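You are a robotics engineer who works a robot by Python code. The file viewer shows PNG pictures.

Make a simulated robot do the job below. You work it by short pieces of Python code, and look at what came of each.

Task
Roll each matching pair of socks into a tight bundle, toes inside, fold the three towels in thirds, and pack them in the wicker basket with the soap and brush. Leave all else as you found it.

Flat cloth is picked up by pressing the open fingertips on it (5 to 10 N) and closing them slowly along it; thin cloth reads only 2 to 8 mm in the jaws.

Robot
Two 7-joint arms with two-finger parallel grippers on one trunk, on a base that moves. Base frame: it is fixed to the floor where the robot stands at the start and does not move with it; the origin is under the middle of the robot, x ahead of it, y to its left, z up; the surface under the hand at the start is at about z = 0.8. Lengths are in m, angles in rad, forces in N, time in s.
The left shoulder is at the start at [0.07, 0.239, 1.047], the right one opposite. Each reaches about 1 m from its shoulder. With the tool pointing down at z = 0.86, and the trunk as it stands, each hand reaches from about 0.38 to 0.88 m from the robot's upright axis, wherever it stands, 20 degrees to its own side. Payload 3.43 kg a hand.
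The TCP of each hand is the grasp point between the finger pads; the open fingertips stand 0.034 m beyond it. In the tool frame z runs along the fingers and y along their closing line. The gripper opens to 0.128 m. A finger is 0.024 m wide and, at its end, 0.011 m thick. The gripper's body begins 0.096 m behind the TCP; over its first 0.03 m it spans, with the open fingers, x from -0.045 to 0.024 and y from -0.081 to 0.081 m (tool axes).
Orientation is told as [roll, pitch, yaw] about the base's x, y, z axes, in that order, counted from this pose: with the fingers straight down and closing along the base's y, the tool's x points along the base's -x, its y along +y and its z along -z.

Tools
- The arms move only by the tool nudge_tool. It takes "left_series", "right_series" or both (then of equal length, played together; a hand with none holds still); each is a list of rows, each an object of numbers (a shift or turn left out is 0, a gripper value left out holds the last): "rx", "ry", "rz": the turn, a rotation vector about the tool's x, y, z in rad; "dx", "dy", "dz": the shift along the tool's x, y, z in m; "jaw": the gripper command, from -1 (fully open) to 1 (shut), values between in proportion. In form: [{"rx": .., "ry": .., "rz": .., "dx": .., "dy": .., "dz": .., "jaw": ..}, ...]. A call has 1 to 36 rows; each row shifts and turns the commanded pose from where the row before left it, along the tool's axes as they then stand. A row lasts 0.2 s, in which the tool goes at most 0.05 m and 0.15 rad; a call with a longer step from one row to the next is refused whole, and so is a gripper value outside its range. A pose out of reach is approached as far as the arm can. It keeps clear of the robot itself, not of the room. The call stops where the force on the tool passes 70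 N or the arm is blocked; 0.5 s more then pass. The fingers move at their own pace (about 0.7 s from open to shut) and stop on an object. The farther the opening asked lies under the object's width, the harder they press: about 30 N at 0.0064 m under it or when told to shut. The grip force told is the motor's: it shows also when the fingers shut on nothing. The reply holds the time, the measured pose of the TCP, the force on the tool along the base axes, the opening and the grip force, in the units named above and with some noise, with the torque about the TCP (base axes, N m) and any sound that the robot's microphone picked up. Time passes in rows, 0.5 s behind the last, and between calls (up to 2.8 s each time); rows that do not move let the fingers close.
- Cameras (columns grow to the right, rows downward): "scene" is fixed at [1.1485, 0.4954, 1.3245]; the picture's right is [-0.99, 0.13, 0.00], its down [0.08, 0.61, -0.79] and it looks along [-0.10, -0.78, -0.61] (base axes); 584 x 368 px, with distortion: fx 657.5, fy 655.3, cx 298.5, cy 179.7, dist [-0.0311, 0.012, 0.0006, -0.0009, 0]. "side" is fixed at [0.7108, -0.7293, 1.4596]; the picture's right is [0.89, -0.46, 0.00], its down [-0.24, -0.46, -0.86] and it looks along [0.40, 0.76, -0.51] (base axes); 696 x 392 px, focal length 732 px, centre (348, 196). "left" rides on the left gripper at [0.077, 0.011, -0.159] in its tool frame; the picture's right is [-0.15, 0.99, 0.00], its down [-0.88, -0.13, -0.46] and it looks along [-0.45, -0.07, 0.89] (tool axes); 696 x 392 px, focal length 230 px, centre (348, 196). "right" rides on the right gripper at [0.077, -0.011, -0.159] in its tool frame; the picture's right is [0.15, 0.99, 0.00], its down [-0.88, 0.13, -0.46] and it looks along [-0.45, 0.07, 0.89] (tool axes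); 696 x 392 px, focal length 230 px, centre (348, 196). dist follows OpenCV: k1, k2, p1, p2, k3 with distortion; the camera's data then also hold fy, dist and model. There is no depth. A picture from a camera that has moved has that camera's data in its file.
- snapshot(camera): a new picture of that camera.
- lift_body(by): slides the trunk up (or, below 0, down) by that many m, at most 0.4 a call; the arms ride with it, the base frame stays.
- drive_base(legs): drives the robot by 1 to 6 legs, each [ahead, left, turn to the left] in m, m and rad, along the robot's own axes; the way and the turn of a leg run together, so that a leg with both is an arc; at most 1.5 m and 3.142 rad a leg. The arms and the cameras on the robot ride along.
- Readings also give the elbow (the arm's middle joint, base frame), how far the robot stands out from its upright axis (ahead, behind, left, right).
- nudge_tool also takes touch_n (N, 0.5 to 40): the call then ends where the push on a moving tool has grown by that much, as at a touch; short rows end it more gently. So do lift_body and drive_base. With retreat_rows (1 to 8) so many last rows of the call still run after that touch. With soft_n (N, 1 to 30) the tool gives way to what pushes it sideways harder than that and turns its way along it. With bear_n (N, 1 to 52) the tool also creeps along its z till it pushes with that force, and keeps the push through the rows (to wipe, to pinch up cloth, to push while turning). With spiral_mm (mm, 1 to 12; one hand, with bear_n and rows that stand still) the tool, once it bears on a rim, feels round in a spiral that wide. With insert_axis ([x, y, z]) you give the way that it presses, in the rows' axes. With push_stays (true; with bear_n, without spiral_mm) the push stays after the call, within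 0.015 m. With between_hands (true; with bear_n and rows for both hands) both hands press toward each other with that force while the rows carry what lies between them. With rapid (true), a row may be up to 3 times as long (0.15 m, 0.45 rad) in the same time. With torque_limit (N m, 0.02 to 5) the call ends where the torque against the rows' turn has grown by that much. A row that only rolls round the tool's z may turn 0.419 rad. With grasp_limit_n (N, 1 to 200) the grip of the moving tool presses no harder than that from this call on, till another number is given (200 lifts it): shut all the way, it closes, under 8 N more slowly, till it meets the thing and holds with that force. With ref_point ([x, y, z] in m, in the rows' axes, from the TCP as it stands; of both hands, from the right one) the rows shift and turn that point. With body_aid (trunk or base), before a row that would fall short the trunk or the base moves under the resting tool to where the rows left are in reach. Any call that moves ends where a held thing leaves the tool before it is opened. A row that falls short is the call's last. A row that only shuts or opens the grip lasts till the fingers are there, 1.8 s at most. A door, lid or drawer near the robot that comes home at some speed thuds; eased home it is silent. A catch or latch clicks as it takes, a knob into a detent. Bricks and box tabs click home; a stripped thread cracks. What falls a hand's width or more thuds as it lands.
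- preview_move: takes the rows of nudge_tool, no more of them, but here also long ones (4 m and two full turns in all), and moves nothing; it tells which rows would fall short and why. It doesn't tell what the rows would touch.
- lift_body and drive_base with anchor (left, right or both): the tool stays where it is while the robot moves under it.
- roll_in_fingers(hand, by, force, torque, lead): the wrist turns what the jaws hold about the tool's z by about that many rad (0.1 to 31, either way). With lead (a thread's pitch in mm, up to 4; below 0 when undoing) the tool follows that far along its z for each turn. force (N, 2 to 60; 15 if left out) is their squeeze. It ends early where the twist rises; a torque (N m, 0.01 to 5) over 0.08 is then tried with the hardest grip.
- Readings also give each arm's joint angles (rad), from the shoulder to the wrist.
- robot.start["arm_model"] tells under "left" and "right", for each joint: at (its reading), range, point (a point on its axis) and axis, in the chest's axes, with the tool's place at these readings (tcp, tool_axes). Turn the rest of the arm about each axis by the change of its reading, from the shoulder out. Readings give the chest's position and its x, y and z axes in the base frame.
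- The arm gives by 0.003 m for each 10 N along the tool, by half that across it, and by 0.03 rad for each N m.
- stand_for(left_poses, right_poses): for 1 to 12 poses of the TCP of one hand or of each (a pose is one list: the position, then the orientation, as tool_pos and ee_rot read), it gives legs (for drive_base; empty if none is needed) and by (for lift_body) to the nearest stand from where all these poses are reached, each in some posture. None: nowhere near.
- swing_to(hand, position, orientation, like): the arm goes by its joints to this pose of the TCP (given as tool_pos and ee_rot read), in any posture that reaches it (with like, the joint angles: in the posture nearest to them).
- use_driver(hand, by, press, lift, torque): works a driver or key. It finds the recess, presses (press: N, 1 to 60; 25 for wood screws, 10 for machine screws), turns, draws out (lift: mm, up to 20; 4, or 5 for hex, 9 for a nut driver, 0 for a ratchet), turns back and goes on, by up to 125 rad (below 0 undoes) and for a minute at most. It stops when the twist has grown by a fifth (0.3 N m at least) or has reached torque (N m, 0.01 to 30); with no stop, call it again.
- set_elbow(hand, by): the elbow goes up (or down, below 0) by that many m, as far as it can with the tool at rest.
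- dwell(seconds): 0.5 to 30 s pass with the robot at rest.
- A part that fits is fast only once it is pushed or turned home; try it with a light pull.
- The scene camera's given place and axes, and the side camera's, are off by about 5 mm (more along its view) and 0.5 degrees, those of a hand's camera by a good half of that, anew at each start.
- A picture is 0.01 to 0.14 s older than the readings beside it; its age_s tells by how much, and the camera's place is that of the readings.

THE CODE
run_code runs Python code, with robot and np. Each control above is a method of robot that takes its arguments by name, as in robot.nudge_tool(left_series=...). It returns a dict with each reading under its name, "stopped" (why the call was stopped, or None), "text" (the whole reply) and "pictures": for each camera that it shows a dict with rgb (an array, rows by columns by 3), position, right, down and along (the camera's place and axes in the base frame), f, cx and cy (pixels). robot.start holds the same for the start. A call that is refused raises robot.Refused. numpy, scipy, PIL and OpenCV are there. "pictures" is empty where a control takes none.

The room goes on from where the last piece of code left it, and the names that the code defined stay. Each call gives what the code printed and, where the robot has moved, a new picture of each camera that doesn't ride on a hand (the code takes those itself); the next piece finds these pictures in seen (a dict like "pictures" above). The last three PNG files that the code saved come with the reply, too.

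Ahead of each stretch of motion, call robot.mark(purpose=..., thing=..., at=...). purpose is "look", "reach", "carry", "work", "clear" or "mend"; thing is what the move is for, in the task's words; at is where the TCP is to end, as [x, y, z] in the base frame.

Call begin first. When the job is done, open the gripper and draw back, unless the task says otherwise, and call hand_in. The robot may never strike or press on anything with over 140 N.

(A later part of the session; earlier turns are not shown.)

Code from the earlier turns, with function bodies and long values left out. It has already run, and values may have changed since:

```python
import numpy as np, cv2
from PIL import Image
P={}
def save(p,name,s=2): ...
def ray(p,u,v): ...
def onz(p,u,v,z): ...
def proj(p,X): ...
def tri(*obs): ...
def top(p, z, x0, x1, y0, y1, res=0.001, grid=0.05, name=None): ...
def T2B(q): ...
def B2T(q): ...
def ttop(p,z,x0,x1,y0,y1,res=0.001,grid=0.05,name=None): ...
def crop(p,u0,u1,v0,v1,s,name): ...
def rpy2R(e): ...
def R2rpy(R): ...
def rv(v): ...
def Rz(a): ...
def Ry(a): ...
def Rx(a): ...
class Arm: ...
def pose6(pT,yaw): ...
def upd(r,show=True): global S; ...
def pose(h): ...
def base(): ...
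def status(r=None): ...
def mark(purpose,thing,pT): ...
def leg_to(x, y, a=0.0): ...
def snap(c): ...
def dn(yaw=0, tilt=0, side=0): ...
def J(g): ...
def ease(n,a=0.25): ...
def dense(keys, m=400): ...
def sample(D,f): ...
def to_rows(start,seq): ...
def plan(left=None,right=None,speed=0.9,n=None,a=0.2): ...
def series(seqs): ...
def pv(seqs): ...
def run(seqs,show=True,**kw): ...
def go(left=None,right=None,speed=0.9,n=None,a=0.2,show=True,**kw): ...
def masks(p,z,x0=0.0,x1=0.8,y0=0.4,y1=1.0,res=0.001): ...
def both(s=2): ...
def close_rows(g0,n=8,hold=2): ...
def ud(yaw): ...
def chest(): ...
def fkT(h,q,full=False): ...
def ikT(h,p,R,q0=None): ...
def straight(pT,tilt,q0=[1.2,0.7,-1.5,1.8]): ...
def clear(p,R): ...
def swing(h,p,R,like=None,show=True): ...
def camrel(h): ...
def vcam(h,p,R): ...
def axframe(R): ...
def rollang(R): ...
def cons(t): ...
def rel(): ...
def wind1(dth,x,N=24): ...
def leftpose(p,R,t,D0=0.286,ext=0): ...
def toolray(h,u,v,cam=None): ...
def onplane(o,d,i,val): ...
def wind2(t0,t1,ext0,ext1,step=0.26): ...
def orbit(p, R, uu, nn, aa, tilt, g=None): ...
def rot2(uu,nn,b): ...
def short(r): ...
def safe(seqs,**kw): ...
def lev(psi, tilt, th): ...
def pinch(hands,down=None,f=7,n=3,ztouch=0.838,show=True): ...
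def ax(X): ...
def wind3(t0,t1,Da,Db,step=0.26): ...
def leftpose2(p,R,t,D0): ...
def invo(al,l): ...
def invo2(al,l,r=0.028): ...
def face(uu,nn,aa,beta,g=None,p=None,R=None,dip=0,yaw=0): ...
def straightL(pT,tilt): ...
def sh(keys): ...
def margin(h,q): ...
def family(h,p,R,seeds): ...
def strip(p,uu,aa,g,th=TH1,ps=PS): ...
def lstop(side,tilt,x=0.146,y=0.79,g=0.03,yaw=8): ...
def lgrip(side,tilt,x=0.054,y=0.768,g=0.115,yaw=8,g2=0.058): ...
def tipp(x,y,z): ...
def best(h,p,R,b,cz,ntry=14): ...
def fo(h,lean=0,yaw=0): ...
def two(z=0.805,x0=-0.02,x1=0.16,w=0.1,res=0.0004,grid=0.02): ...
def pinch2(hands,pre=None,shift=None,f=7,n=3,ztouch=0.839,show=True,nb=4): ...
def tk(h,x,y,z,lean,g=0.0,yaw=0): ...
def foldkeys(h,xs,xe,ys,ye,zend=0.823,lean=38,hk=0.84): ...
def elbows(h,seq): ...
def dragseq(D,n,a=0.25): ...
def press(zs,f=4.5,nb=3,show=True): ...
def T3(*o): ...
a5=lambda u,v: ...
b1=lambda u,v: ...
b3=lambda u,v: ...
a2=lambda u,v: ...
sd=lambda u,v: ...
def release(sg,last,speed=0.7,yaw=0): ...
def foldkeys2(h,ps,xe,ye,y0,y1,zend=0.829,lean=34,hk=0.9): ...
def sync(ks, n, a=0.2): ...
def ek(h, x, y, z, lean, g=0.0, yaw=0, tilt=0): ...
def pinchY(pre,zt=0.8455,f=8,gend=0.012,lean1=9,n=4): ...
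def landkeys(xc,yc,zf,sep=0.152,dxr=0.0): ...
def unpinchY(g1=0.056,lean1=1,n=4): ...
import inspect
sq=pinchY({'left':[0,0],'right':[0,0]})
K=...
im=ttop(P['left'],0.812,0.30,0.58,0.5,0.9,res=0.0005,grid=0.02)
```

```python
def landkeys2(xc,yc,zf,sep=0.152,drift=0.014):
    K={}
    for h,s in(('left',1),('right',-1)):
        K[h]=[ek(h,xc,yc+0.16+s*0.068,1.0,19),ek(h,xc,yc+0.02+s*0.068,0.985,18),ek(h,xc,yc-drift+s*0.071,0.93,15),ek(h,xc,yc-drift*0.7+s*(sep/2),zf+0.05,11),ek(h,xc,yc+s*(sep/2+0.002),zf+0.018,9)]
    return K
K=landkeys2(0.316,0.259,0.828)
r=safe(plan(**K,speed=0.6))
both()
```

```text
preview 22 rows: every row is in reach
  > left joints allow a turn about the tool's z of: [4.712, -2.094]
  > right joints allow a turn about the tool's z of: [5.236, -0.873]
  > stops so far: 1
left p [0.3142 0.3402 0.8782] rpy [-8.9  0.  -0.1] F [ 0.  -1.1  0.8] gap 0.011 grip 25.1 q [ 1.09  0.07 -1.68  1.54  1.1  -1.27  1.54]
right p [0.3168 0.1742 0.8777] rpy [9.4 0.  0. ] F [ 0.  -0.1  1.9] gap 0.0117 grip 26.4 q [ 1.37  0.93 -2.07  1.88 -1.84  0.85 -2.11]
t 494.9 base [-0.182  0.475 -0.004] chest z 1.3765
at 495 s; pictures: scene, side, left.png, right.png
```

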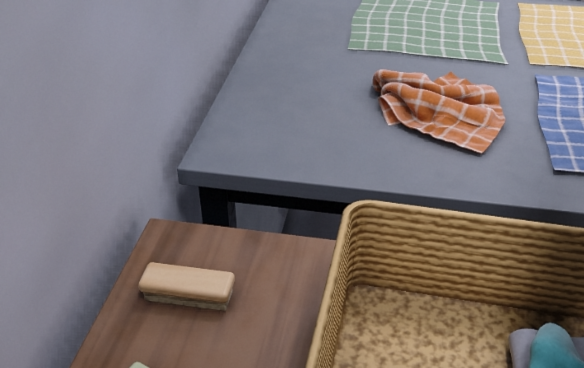

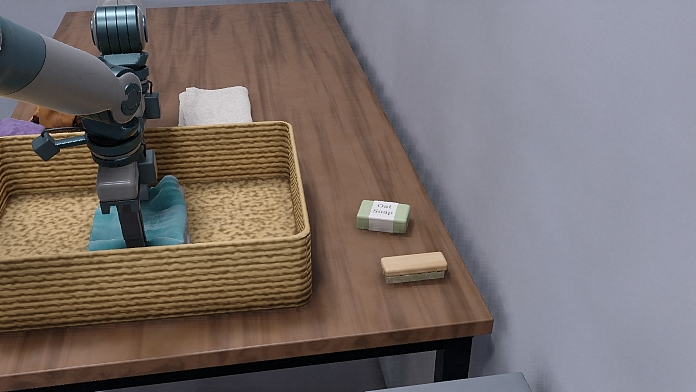

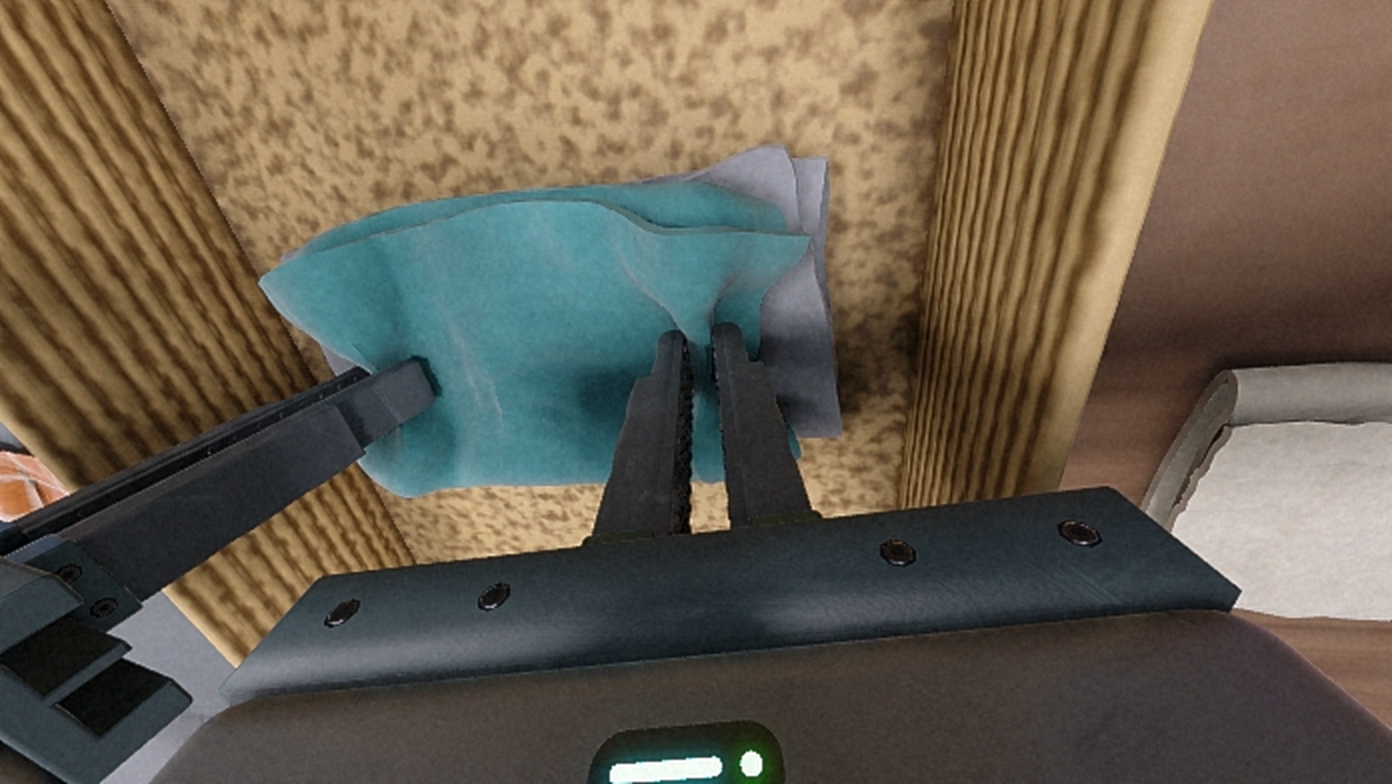

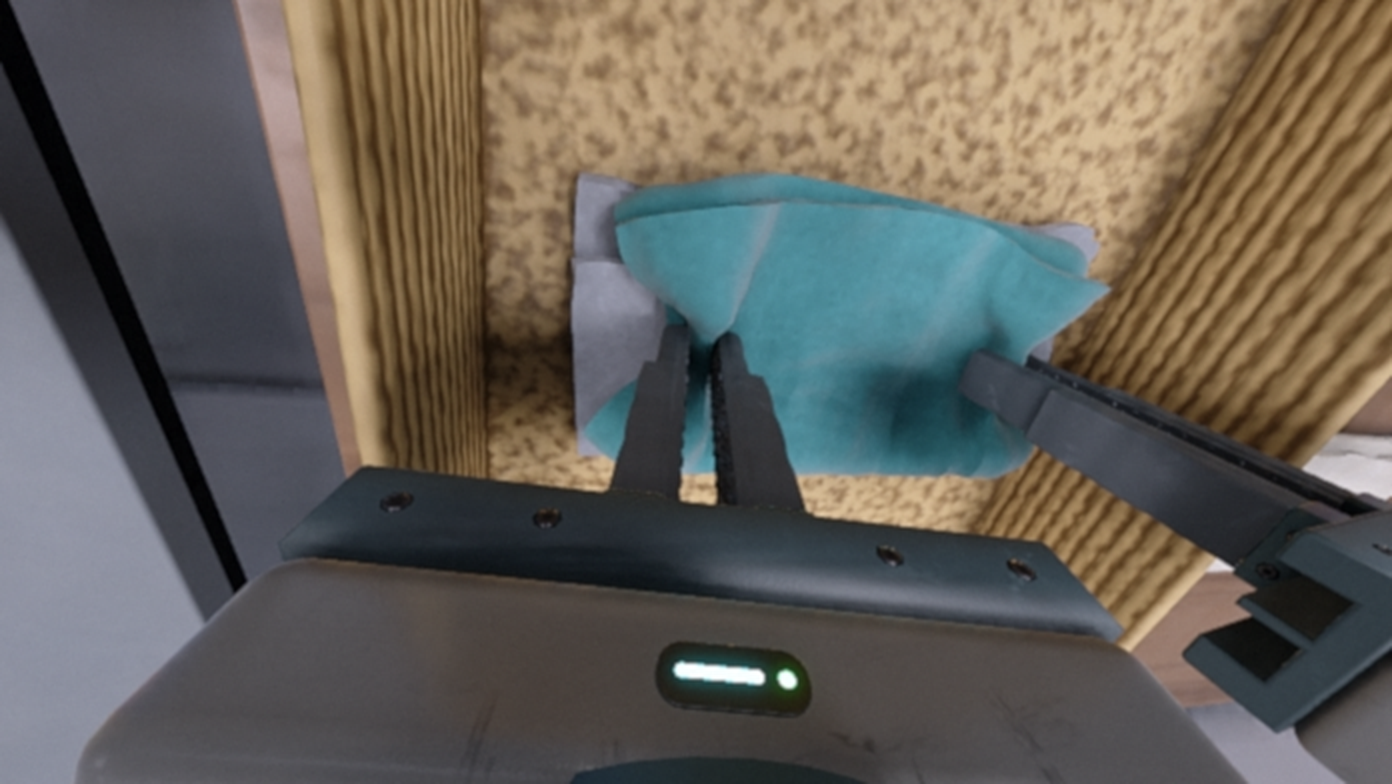

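```python
mark('clear','teal towel',[0.316,0.259,0.875])
r=run(unpinchY(),bear_n=2.5)
both()
```

```text
> left joints allow a turn about the tool's z of: [4.538, -2.094]
  > right joints allow a turn about the tool's z of: [5.236, -1.047]
  > stops so far: 1
left p [0.3151 0.3578 0.8786] rpy [-1.2  0.2  0. ] F [ 0.6 -0.8 -0.2] gap 0.0561 grip 0.3 q [ 1.12  0.04 -1.71  1.51  1.13 -1.38  1.55]
right p [0.3165 0.1578 0.8778] rpy [0.9 0.2 0. ] F [0.3 1.  0.6] gap 0.0563 grip 0.8 q [ 1.4   0.89 -2.1   1.9  -1.93  0.98 -2.  ]
t 496.5 base [-0.182  0.475 -0.004] chest z 1.3764
at 497 s; pictures: scene, side, left.png, right.png
```

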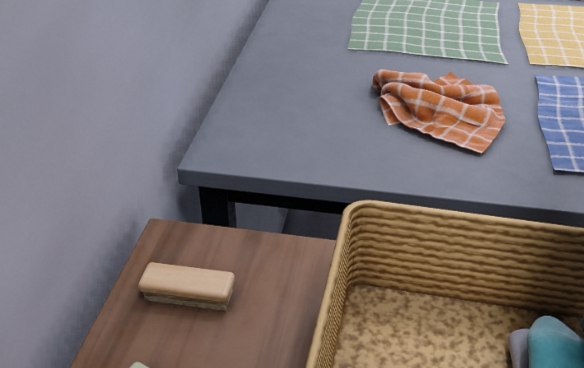

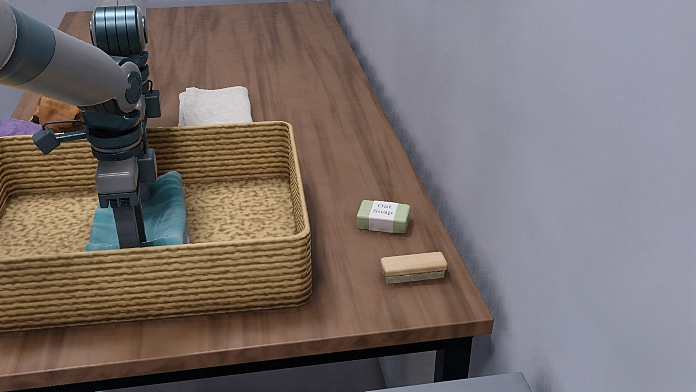

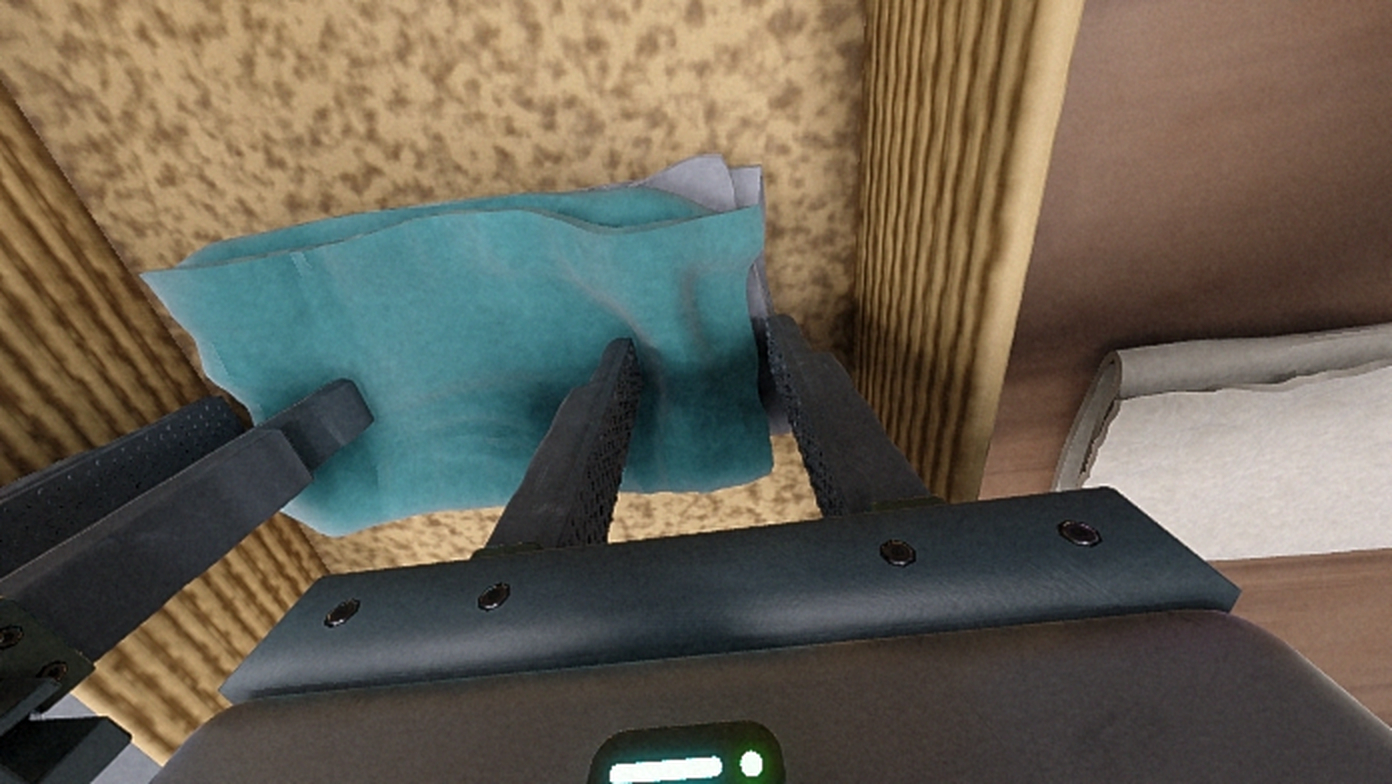

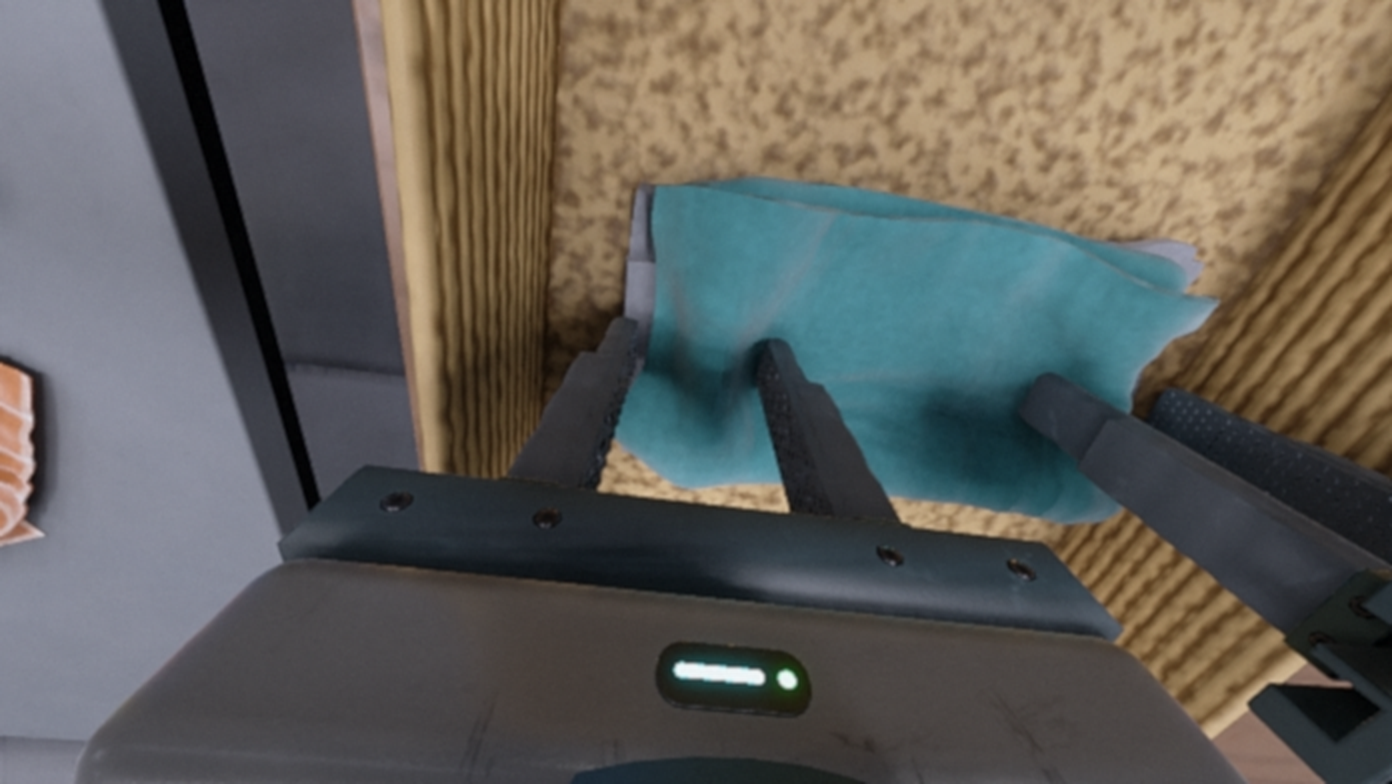

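```python
K={h:[ek(h,0.316,0.258+s*0.1,0.90,1,0.056),ek(h,0.33,0.268+s*0.1,0.965,1,0.053)] for h,s in(('left',1),('right',-1))}
mark('clear','teal towel',[0.33,0.268,1.0])
r=safe(plan(**K,speed=0.7))
both()
im=np.hstack([ttop(P[h],0.84,0.2,0.44,0.08,0.44,res=0.0005,grid=0.02) for h in('left','right')]);Image.fromarray(im).save('top.png')
```

```text
preview 5 rows: every row is in reach
  > left joints allow a turn about the tool's z of: [4.538, -1.571]
  > right joints allow a turn about the tool's z of: [5.061, -0.873]
  > stops so far: 1
left p [0.3292 0.3701 0.9983] rpy [-0.8 -0.3  0. ] F [ 0.5 -0.2 -0.2] gap 0.0528 grip 0.0 q [ 1.28  0.08 -1.6   1.67  1.27 -1.53  1.6 ]
right p [0.3298 0.1694 0.999 ] rpy [1.  0.1 0. ] F [0.1 0.8 0. ] gap 0.0532 grip 0.1 q [ 1.61  0.94 -2.04  2.04 -1.75  1.16 -2.02]
t 499.1 base [-0.182  0.475 -0.004] chest z 1.3776
at 499 s; pictures: scene, side, left.png, right.png, top.png
```

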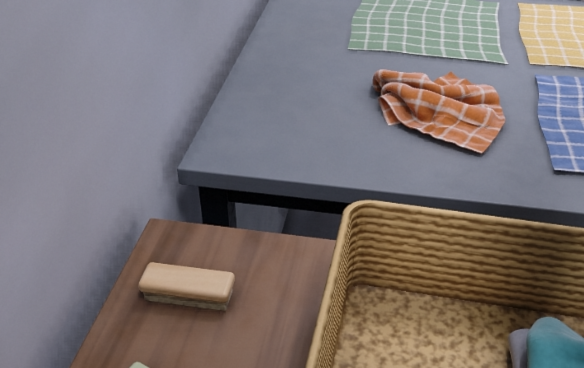

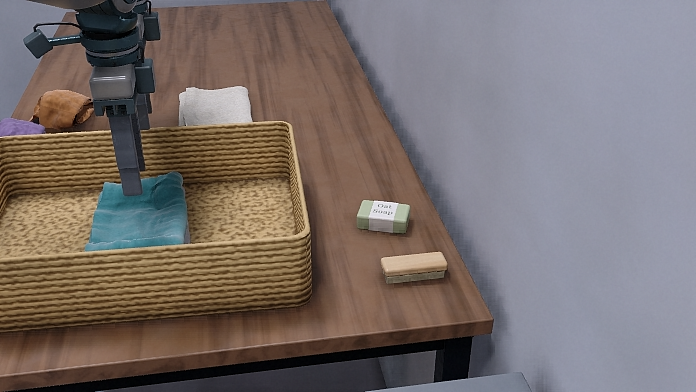

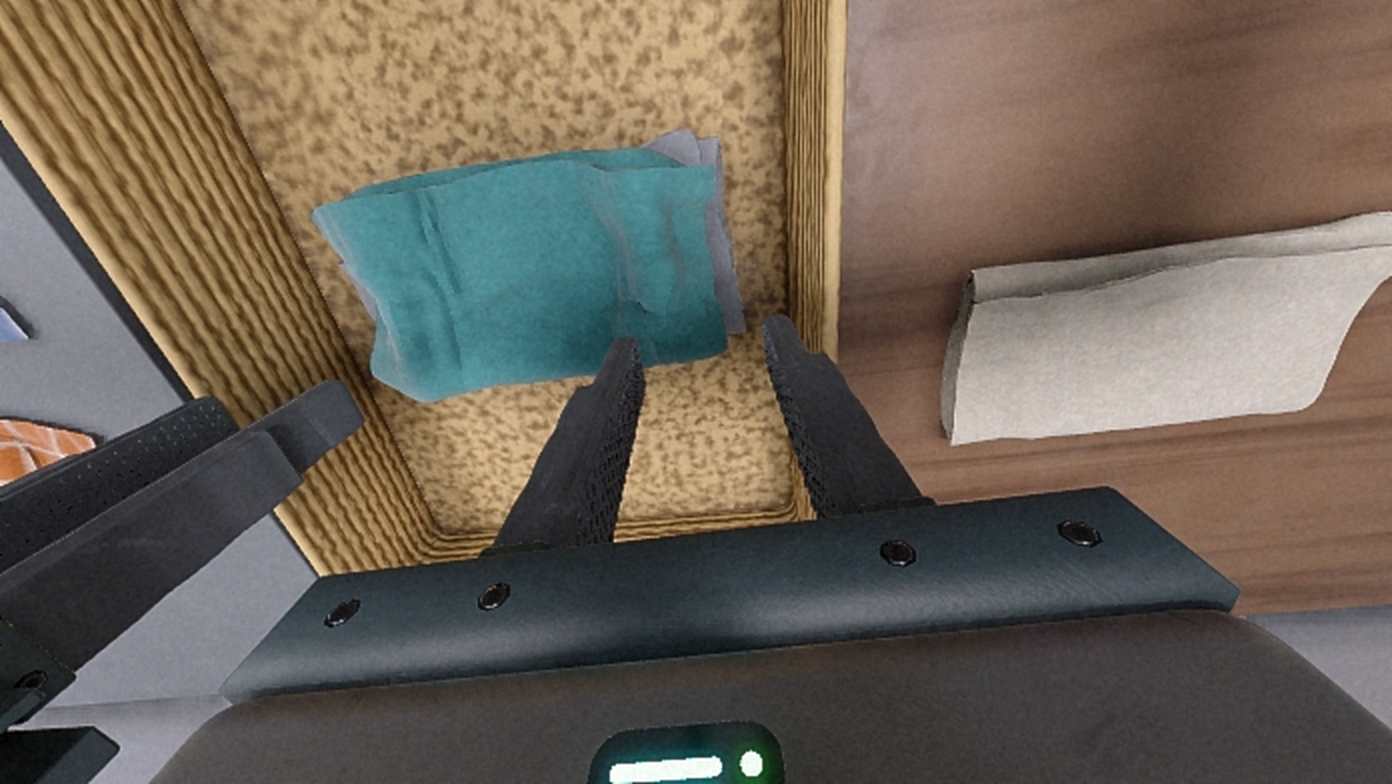

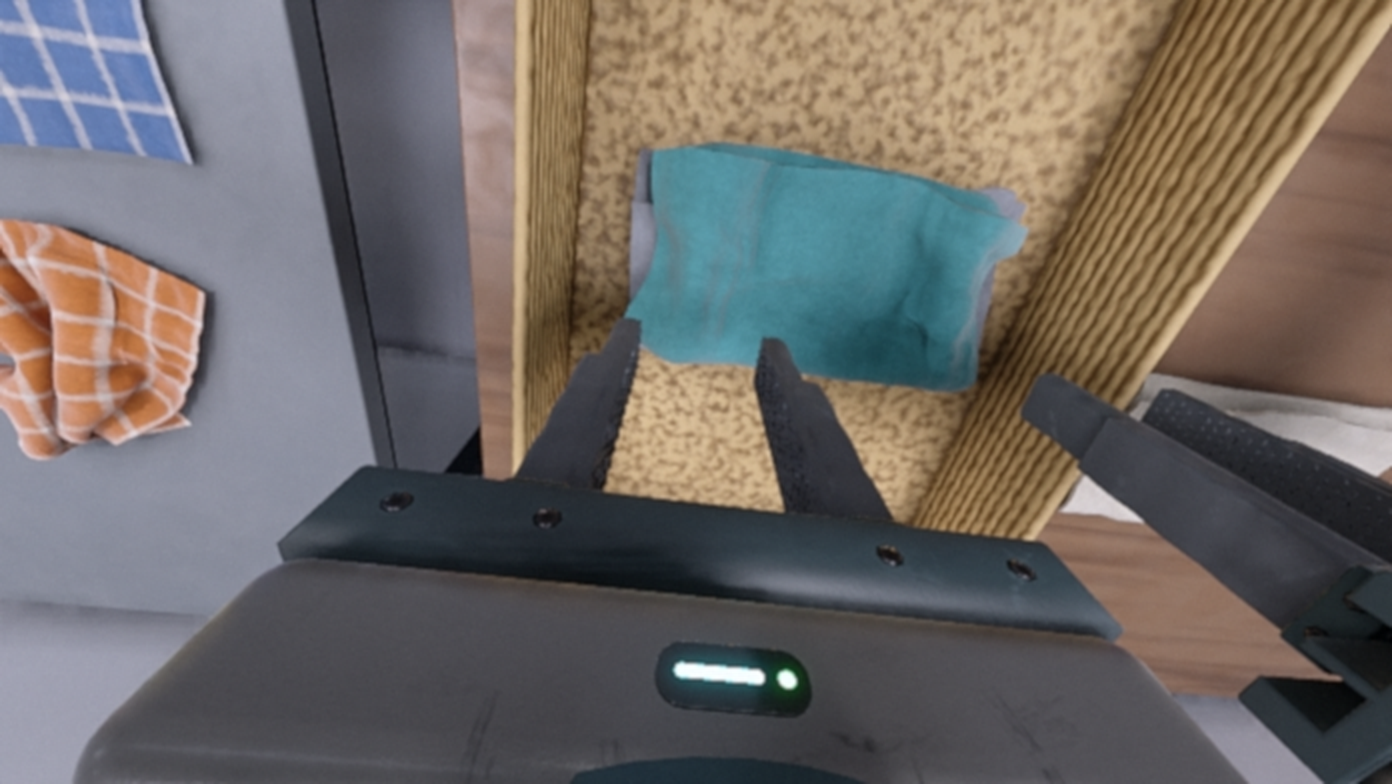

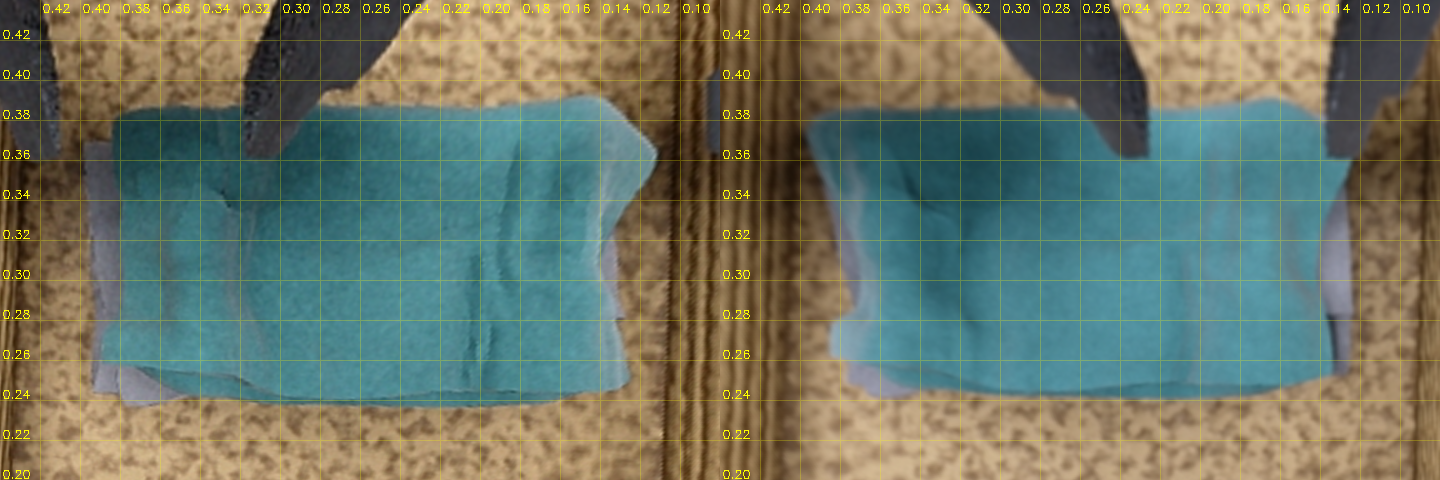

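```python
snap('side');crop(P['side'],70,210,150,260,7,'a.png')
crop(P['left'],140,390,50,215,5,'b.png')
crop(P['right'],300,530,55,210,5,'c.png')
```

```text
at 499 s; pictures: a.png, b.png, c.png
```

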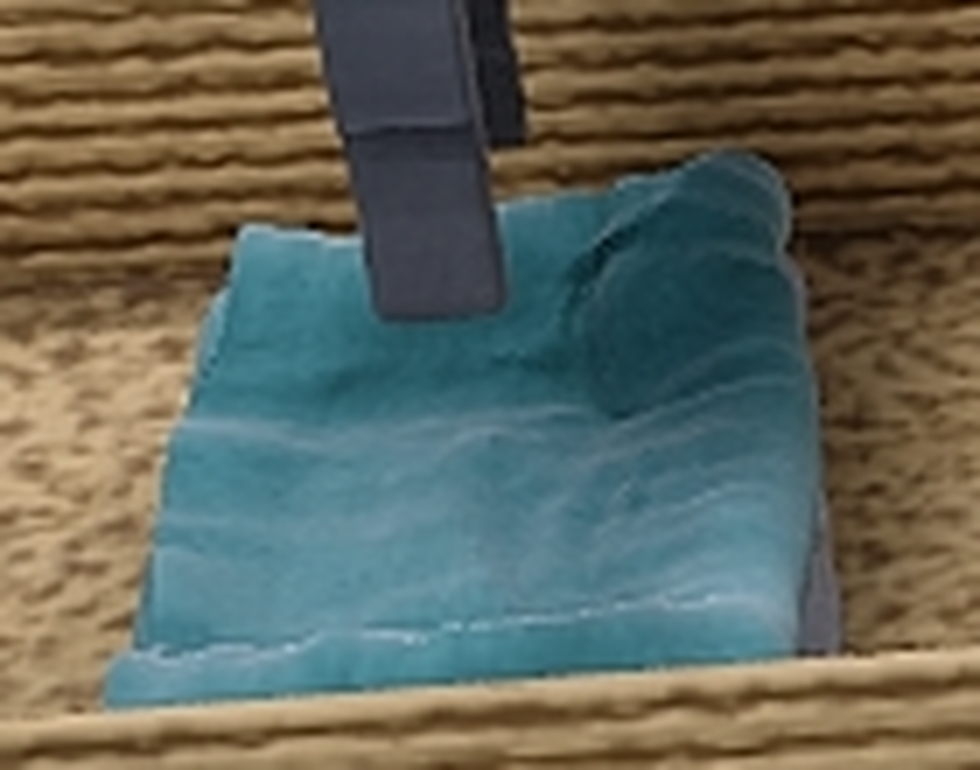

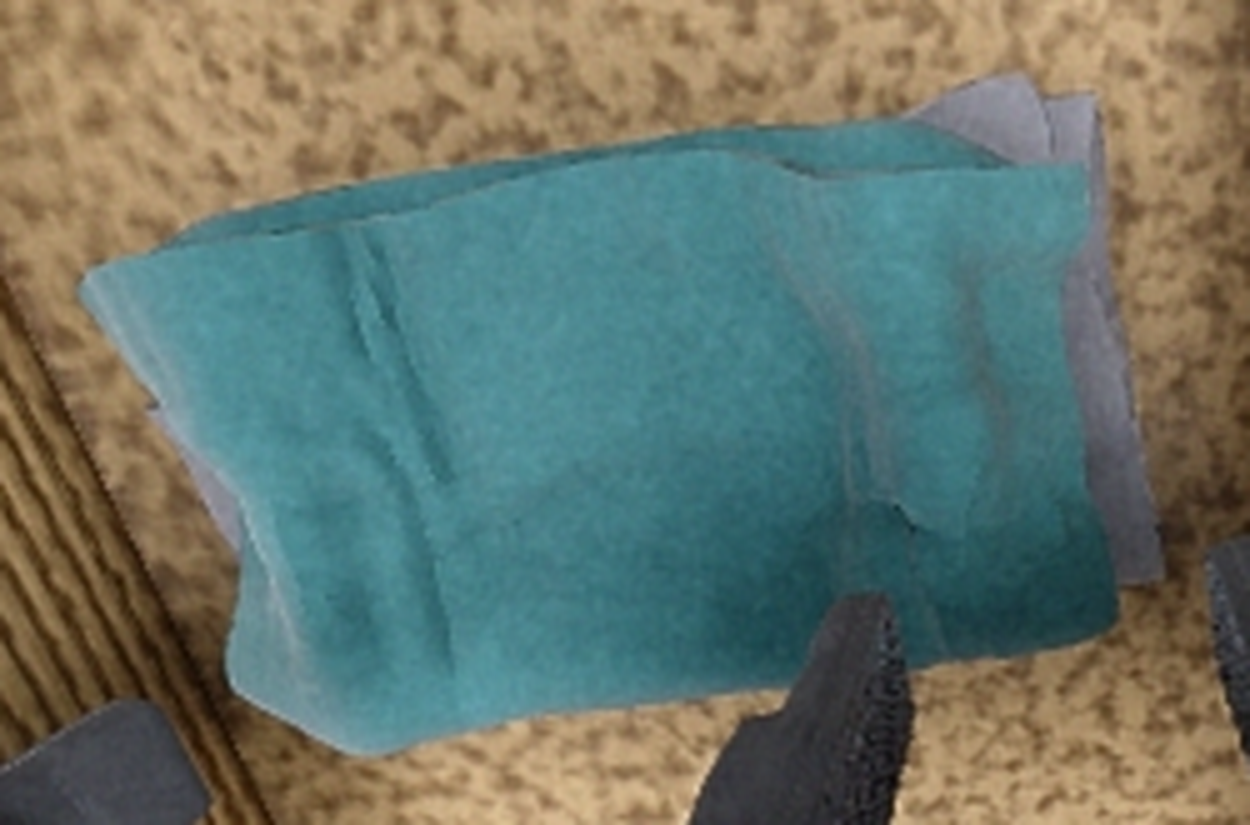

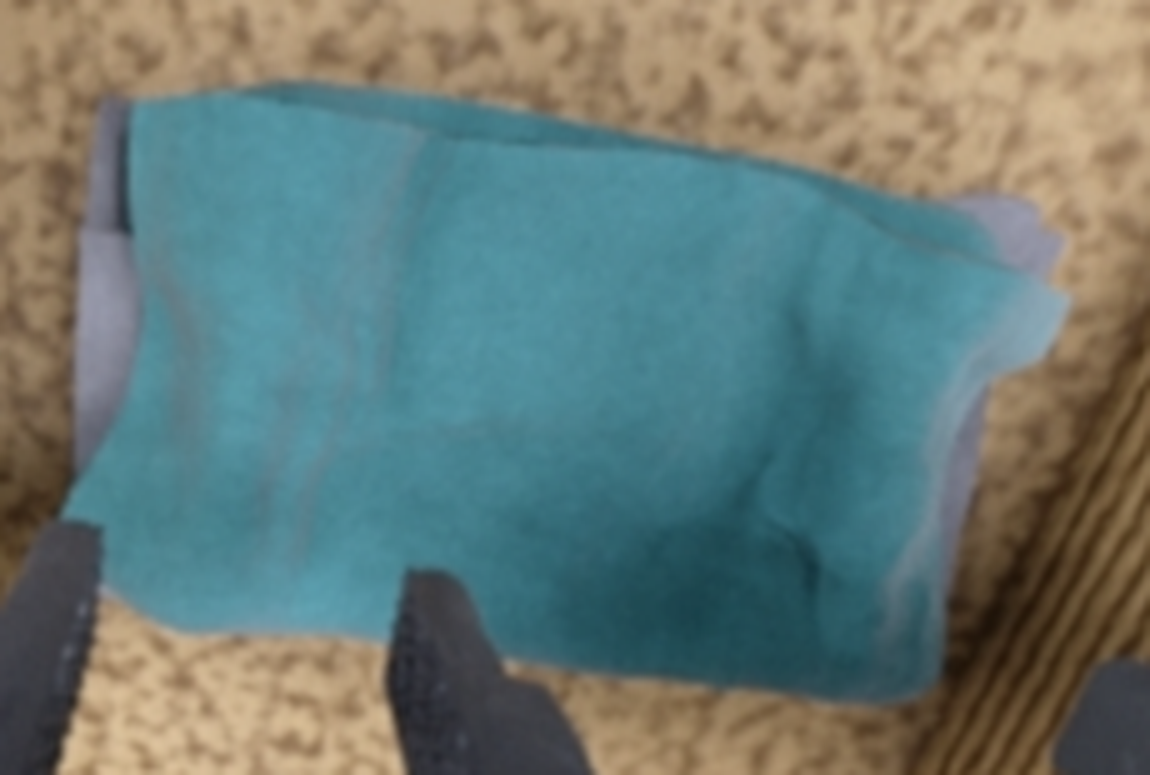

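```python
im=ttop(P['left'],0.815,0.2,0.6,0.06,0.9,res=0.0006,grid=0.02);Image.fromarray(im).save('a.png')
im=ttop(P['right'],0.812,0.04,0.6,0.04,0.48,res=0.0006,grid=0.02);Image.fromarray(im).save('b.png')
b=base()
for t in(15,25,35):
  for x in(0.19,0.23):
    print(t,x,best('right',np.array([x,0.22,0.94]),dn(0,t),b,1.377))
```

```text
15 0.19 (np.float64(0.03967382806143993), array([ 1.22439236,  0.96371078, -2.01492253,  2.47359617, -2.55067586,
        1.34212273, -1.42847467]))
15 0.23 (np.float64(0.13442028731293876), array([ 1.32028558,  0.93173886, -2.05078375,  2.37884971, -2.46640948,
        1.25629823, -1.46680235]))
25 0.19 (-1, None)
25 0.23 (np.float64(0.07045681291351658), array([ 1.03275625,  0.98919718, -1.81477877,  2.44281319, -2.74357074,
        1.39710228, -1.50194285]))
35 0.19 (-1, None)
35 0.23 (-1, None)
at 499 s; pictures: a.png, b.png
```

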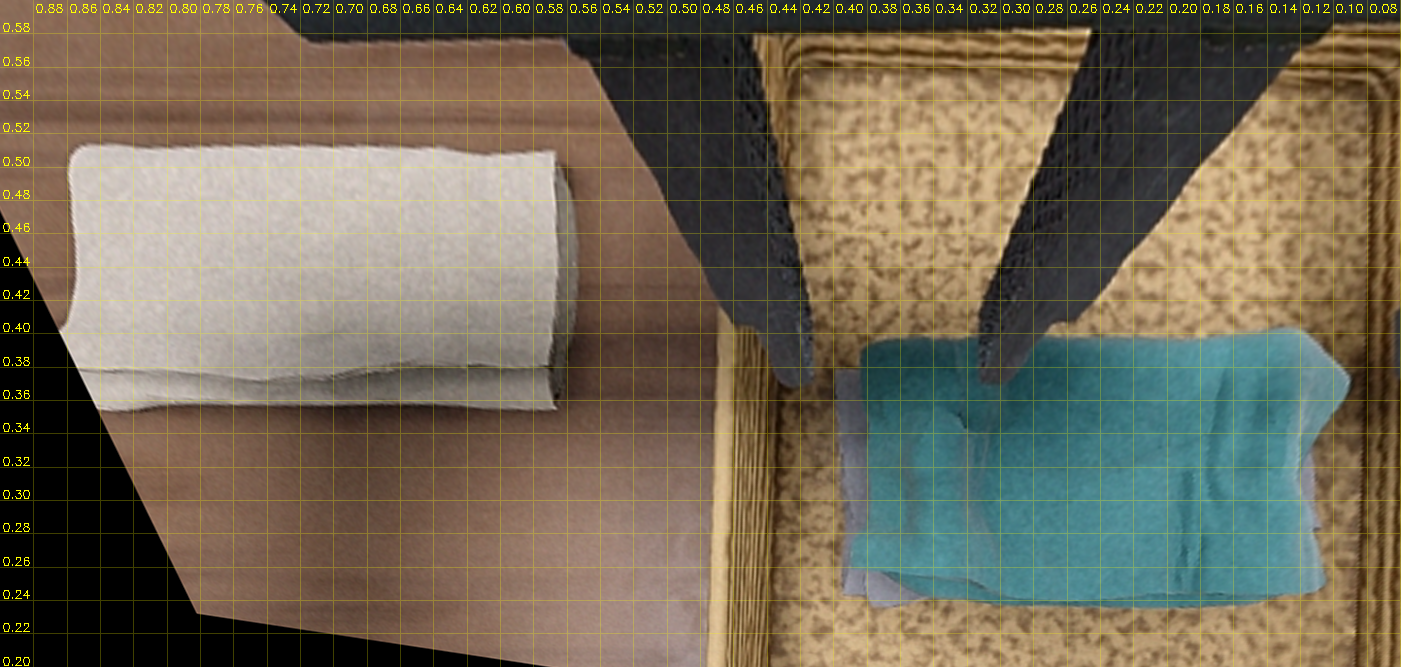

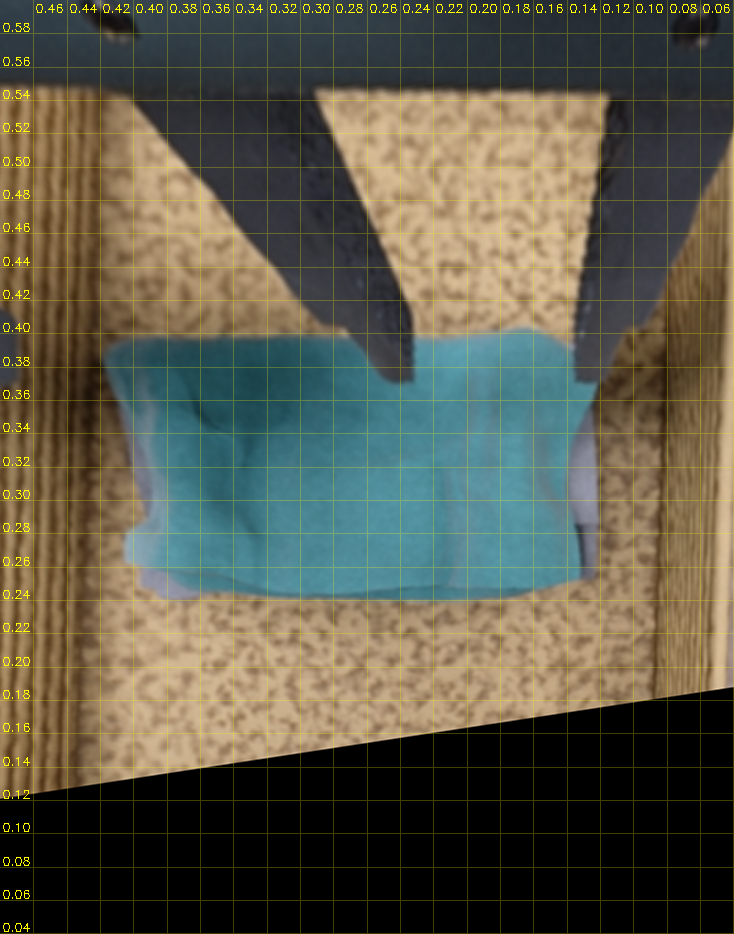

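```python
mark('look','teal towel',[0.22,0.04,0.99])
K={'left':[(np.array([0.27,0.53,0.995]),dn(0,0,-10),None)],'right':[(np.array([0.22,0.05,0.995]),dn(0,10,10),None)]}
r=safe(plan(**K,speed=0.7))
both()
```

```text
preview 7 rows: every row is in reach
  > left joints allow a turn about the tool's z of: [4.887, -1.745]
  > right joints allow a turn about the tool's z of: [5.236, -0.524]
  > stops so far: 1
left p [0.2708 0.5299 0.9956] rpy [-9.8  0.2  0. ] F [-0.5  0.2 -0.9] gap 0.0528 grip 0.0 q [ 1.2   0.56 -1.57  2.15  1.19 -1.41  1.6 ]
right p [0.2201 0.0498 0.9947] rpy [ 10.  -10.1  -0.1] F [-0.1  0.5  1.3] gap 0.0532 grip 0.1 q [ 1.56  1.51 -2.06  2.26 -1.92  0.94 -2.34]
t 501.3 base [-0.182  0.475 -0.004] chest z 1.3774
at 501 s; pictures: scene, side, left.png, right.png
```

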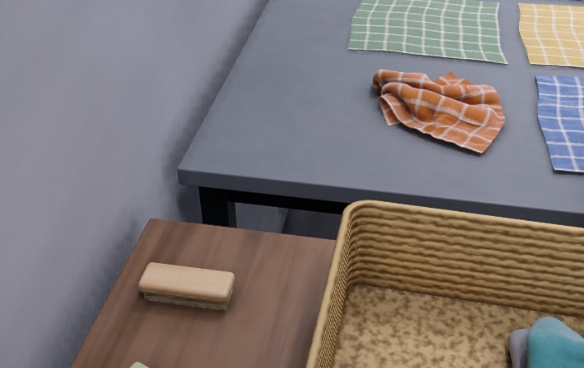

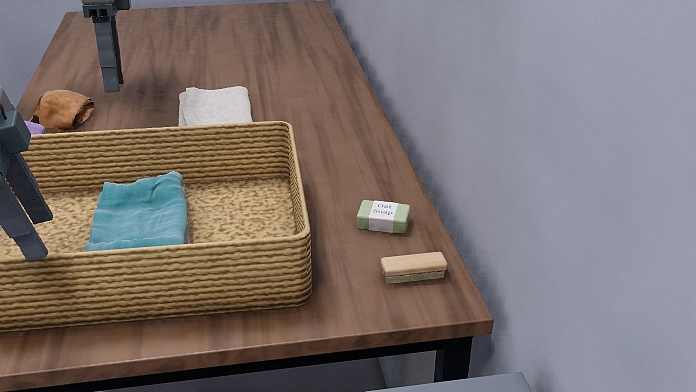

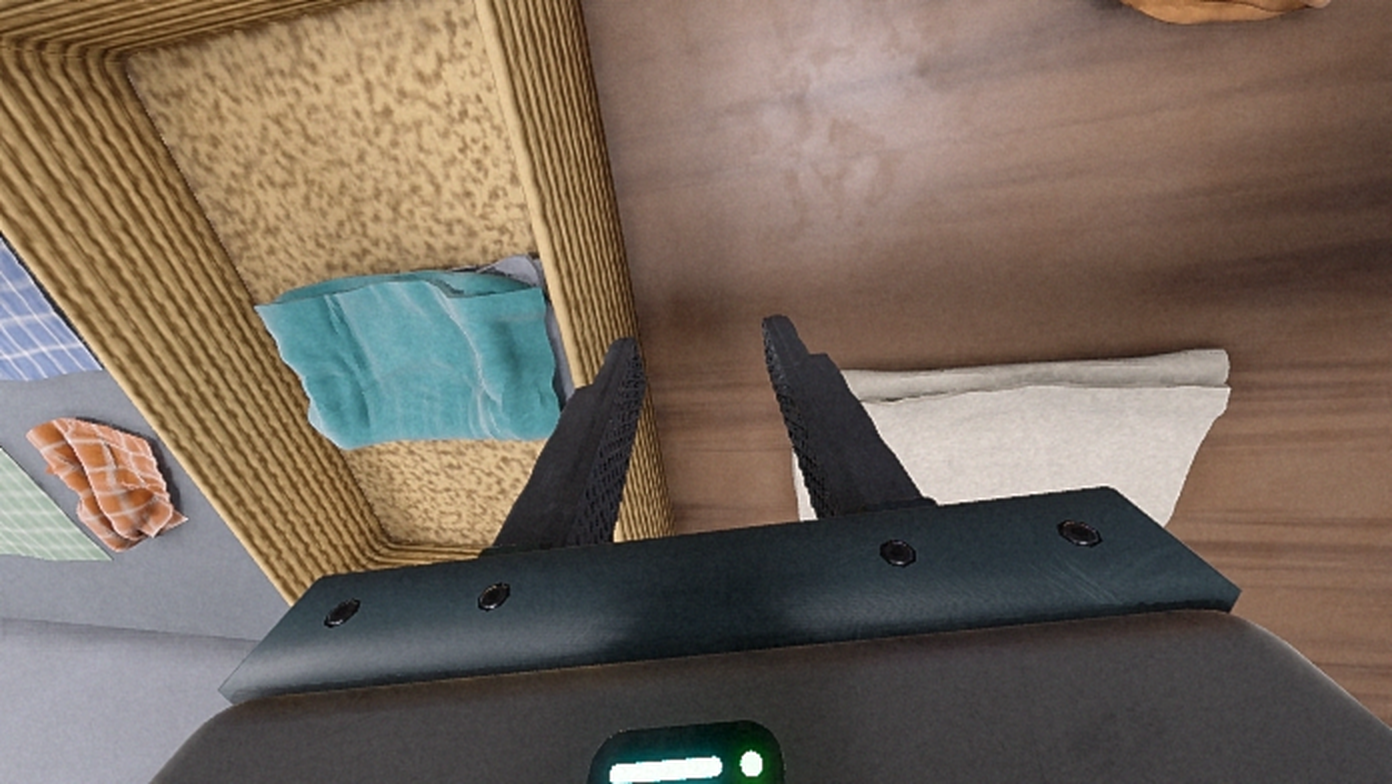

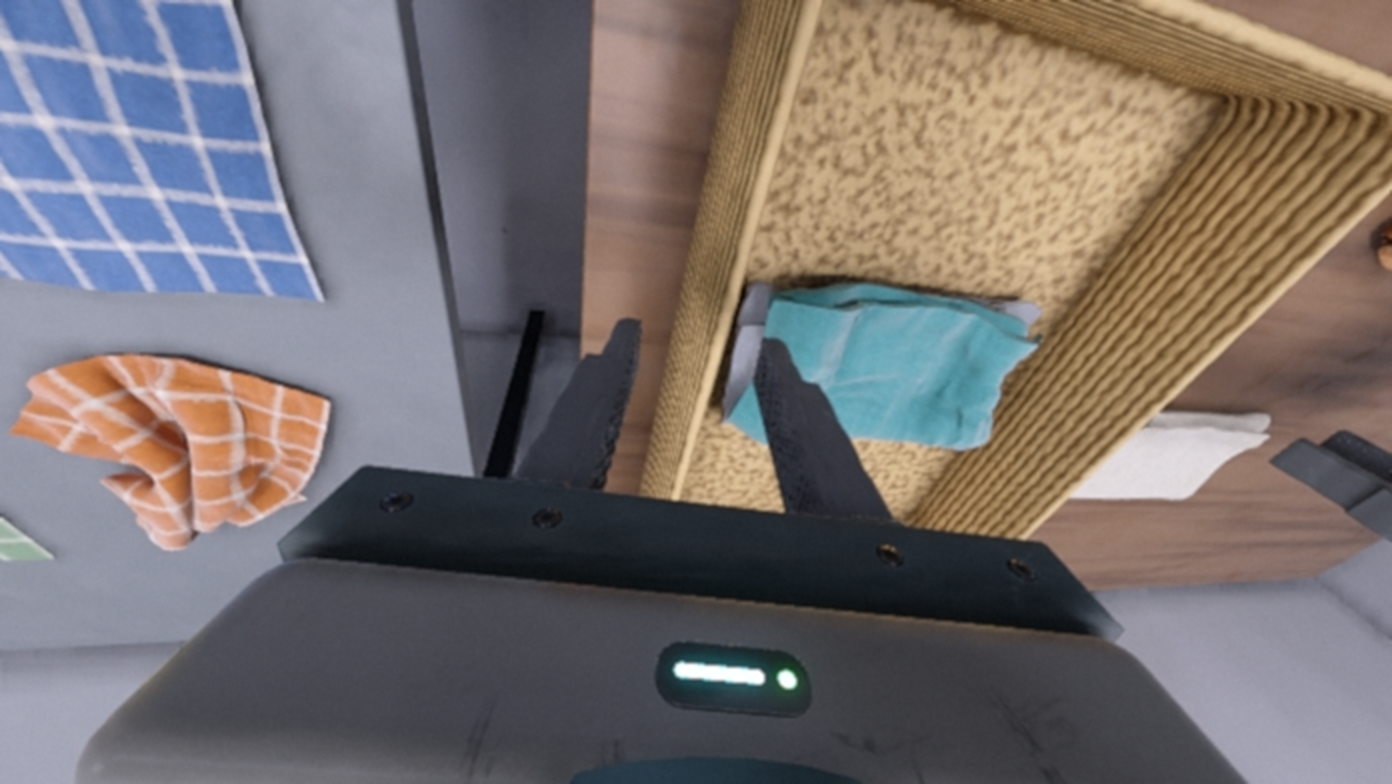

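```python
def avg(c,n=6):
    ims=[snap(c)['rgb'].astype(float) for _ in range(n)]
    p=dict(P[c]);p['rgb']=np.clip(np.mean(ims,0),0,255).astype(np.uint8);return p
pl=avg('left');pr=avg('right')
def crop2(p,u0,u1,v0,v1,s,name,gain=1.0):
    im=p['rgb'][v0:v1,u0:u1].astype(float)
    im=cv2.resize(im,None,fx=s,fy=s,interpolation=cv2.INTER_CUBIC)
    im=im+0.8*(im-cv2.GaussianBlur(im,(0,0),s*1.2))
    Image.fromarray(np.clip(im*gain,0,255).astype(np.uint8)).save(name)
import cv2
crop2(pl,120,300,115,235,7,'a.png',1.2);crop2(pr,350,530,125,235,7,'b.png',1.1)
```

```text
at 501 s; pictures: a.png, b.png
```

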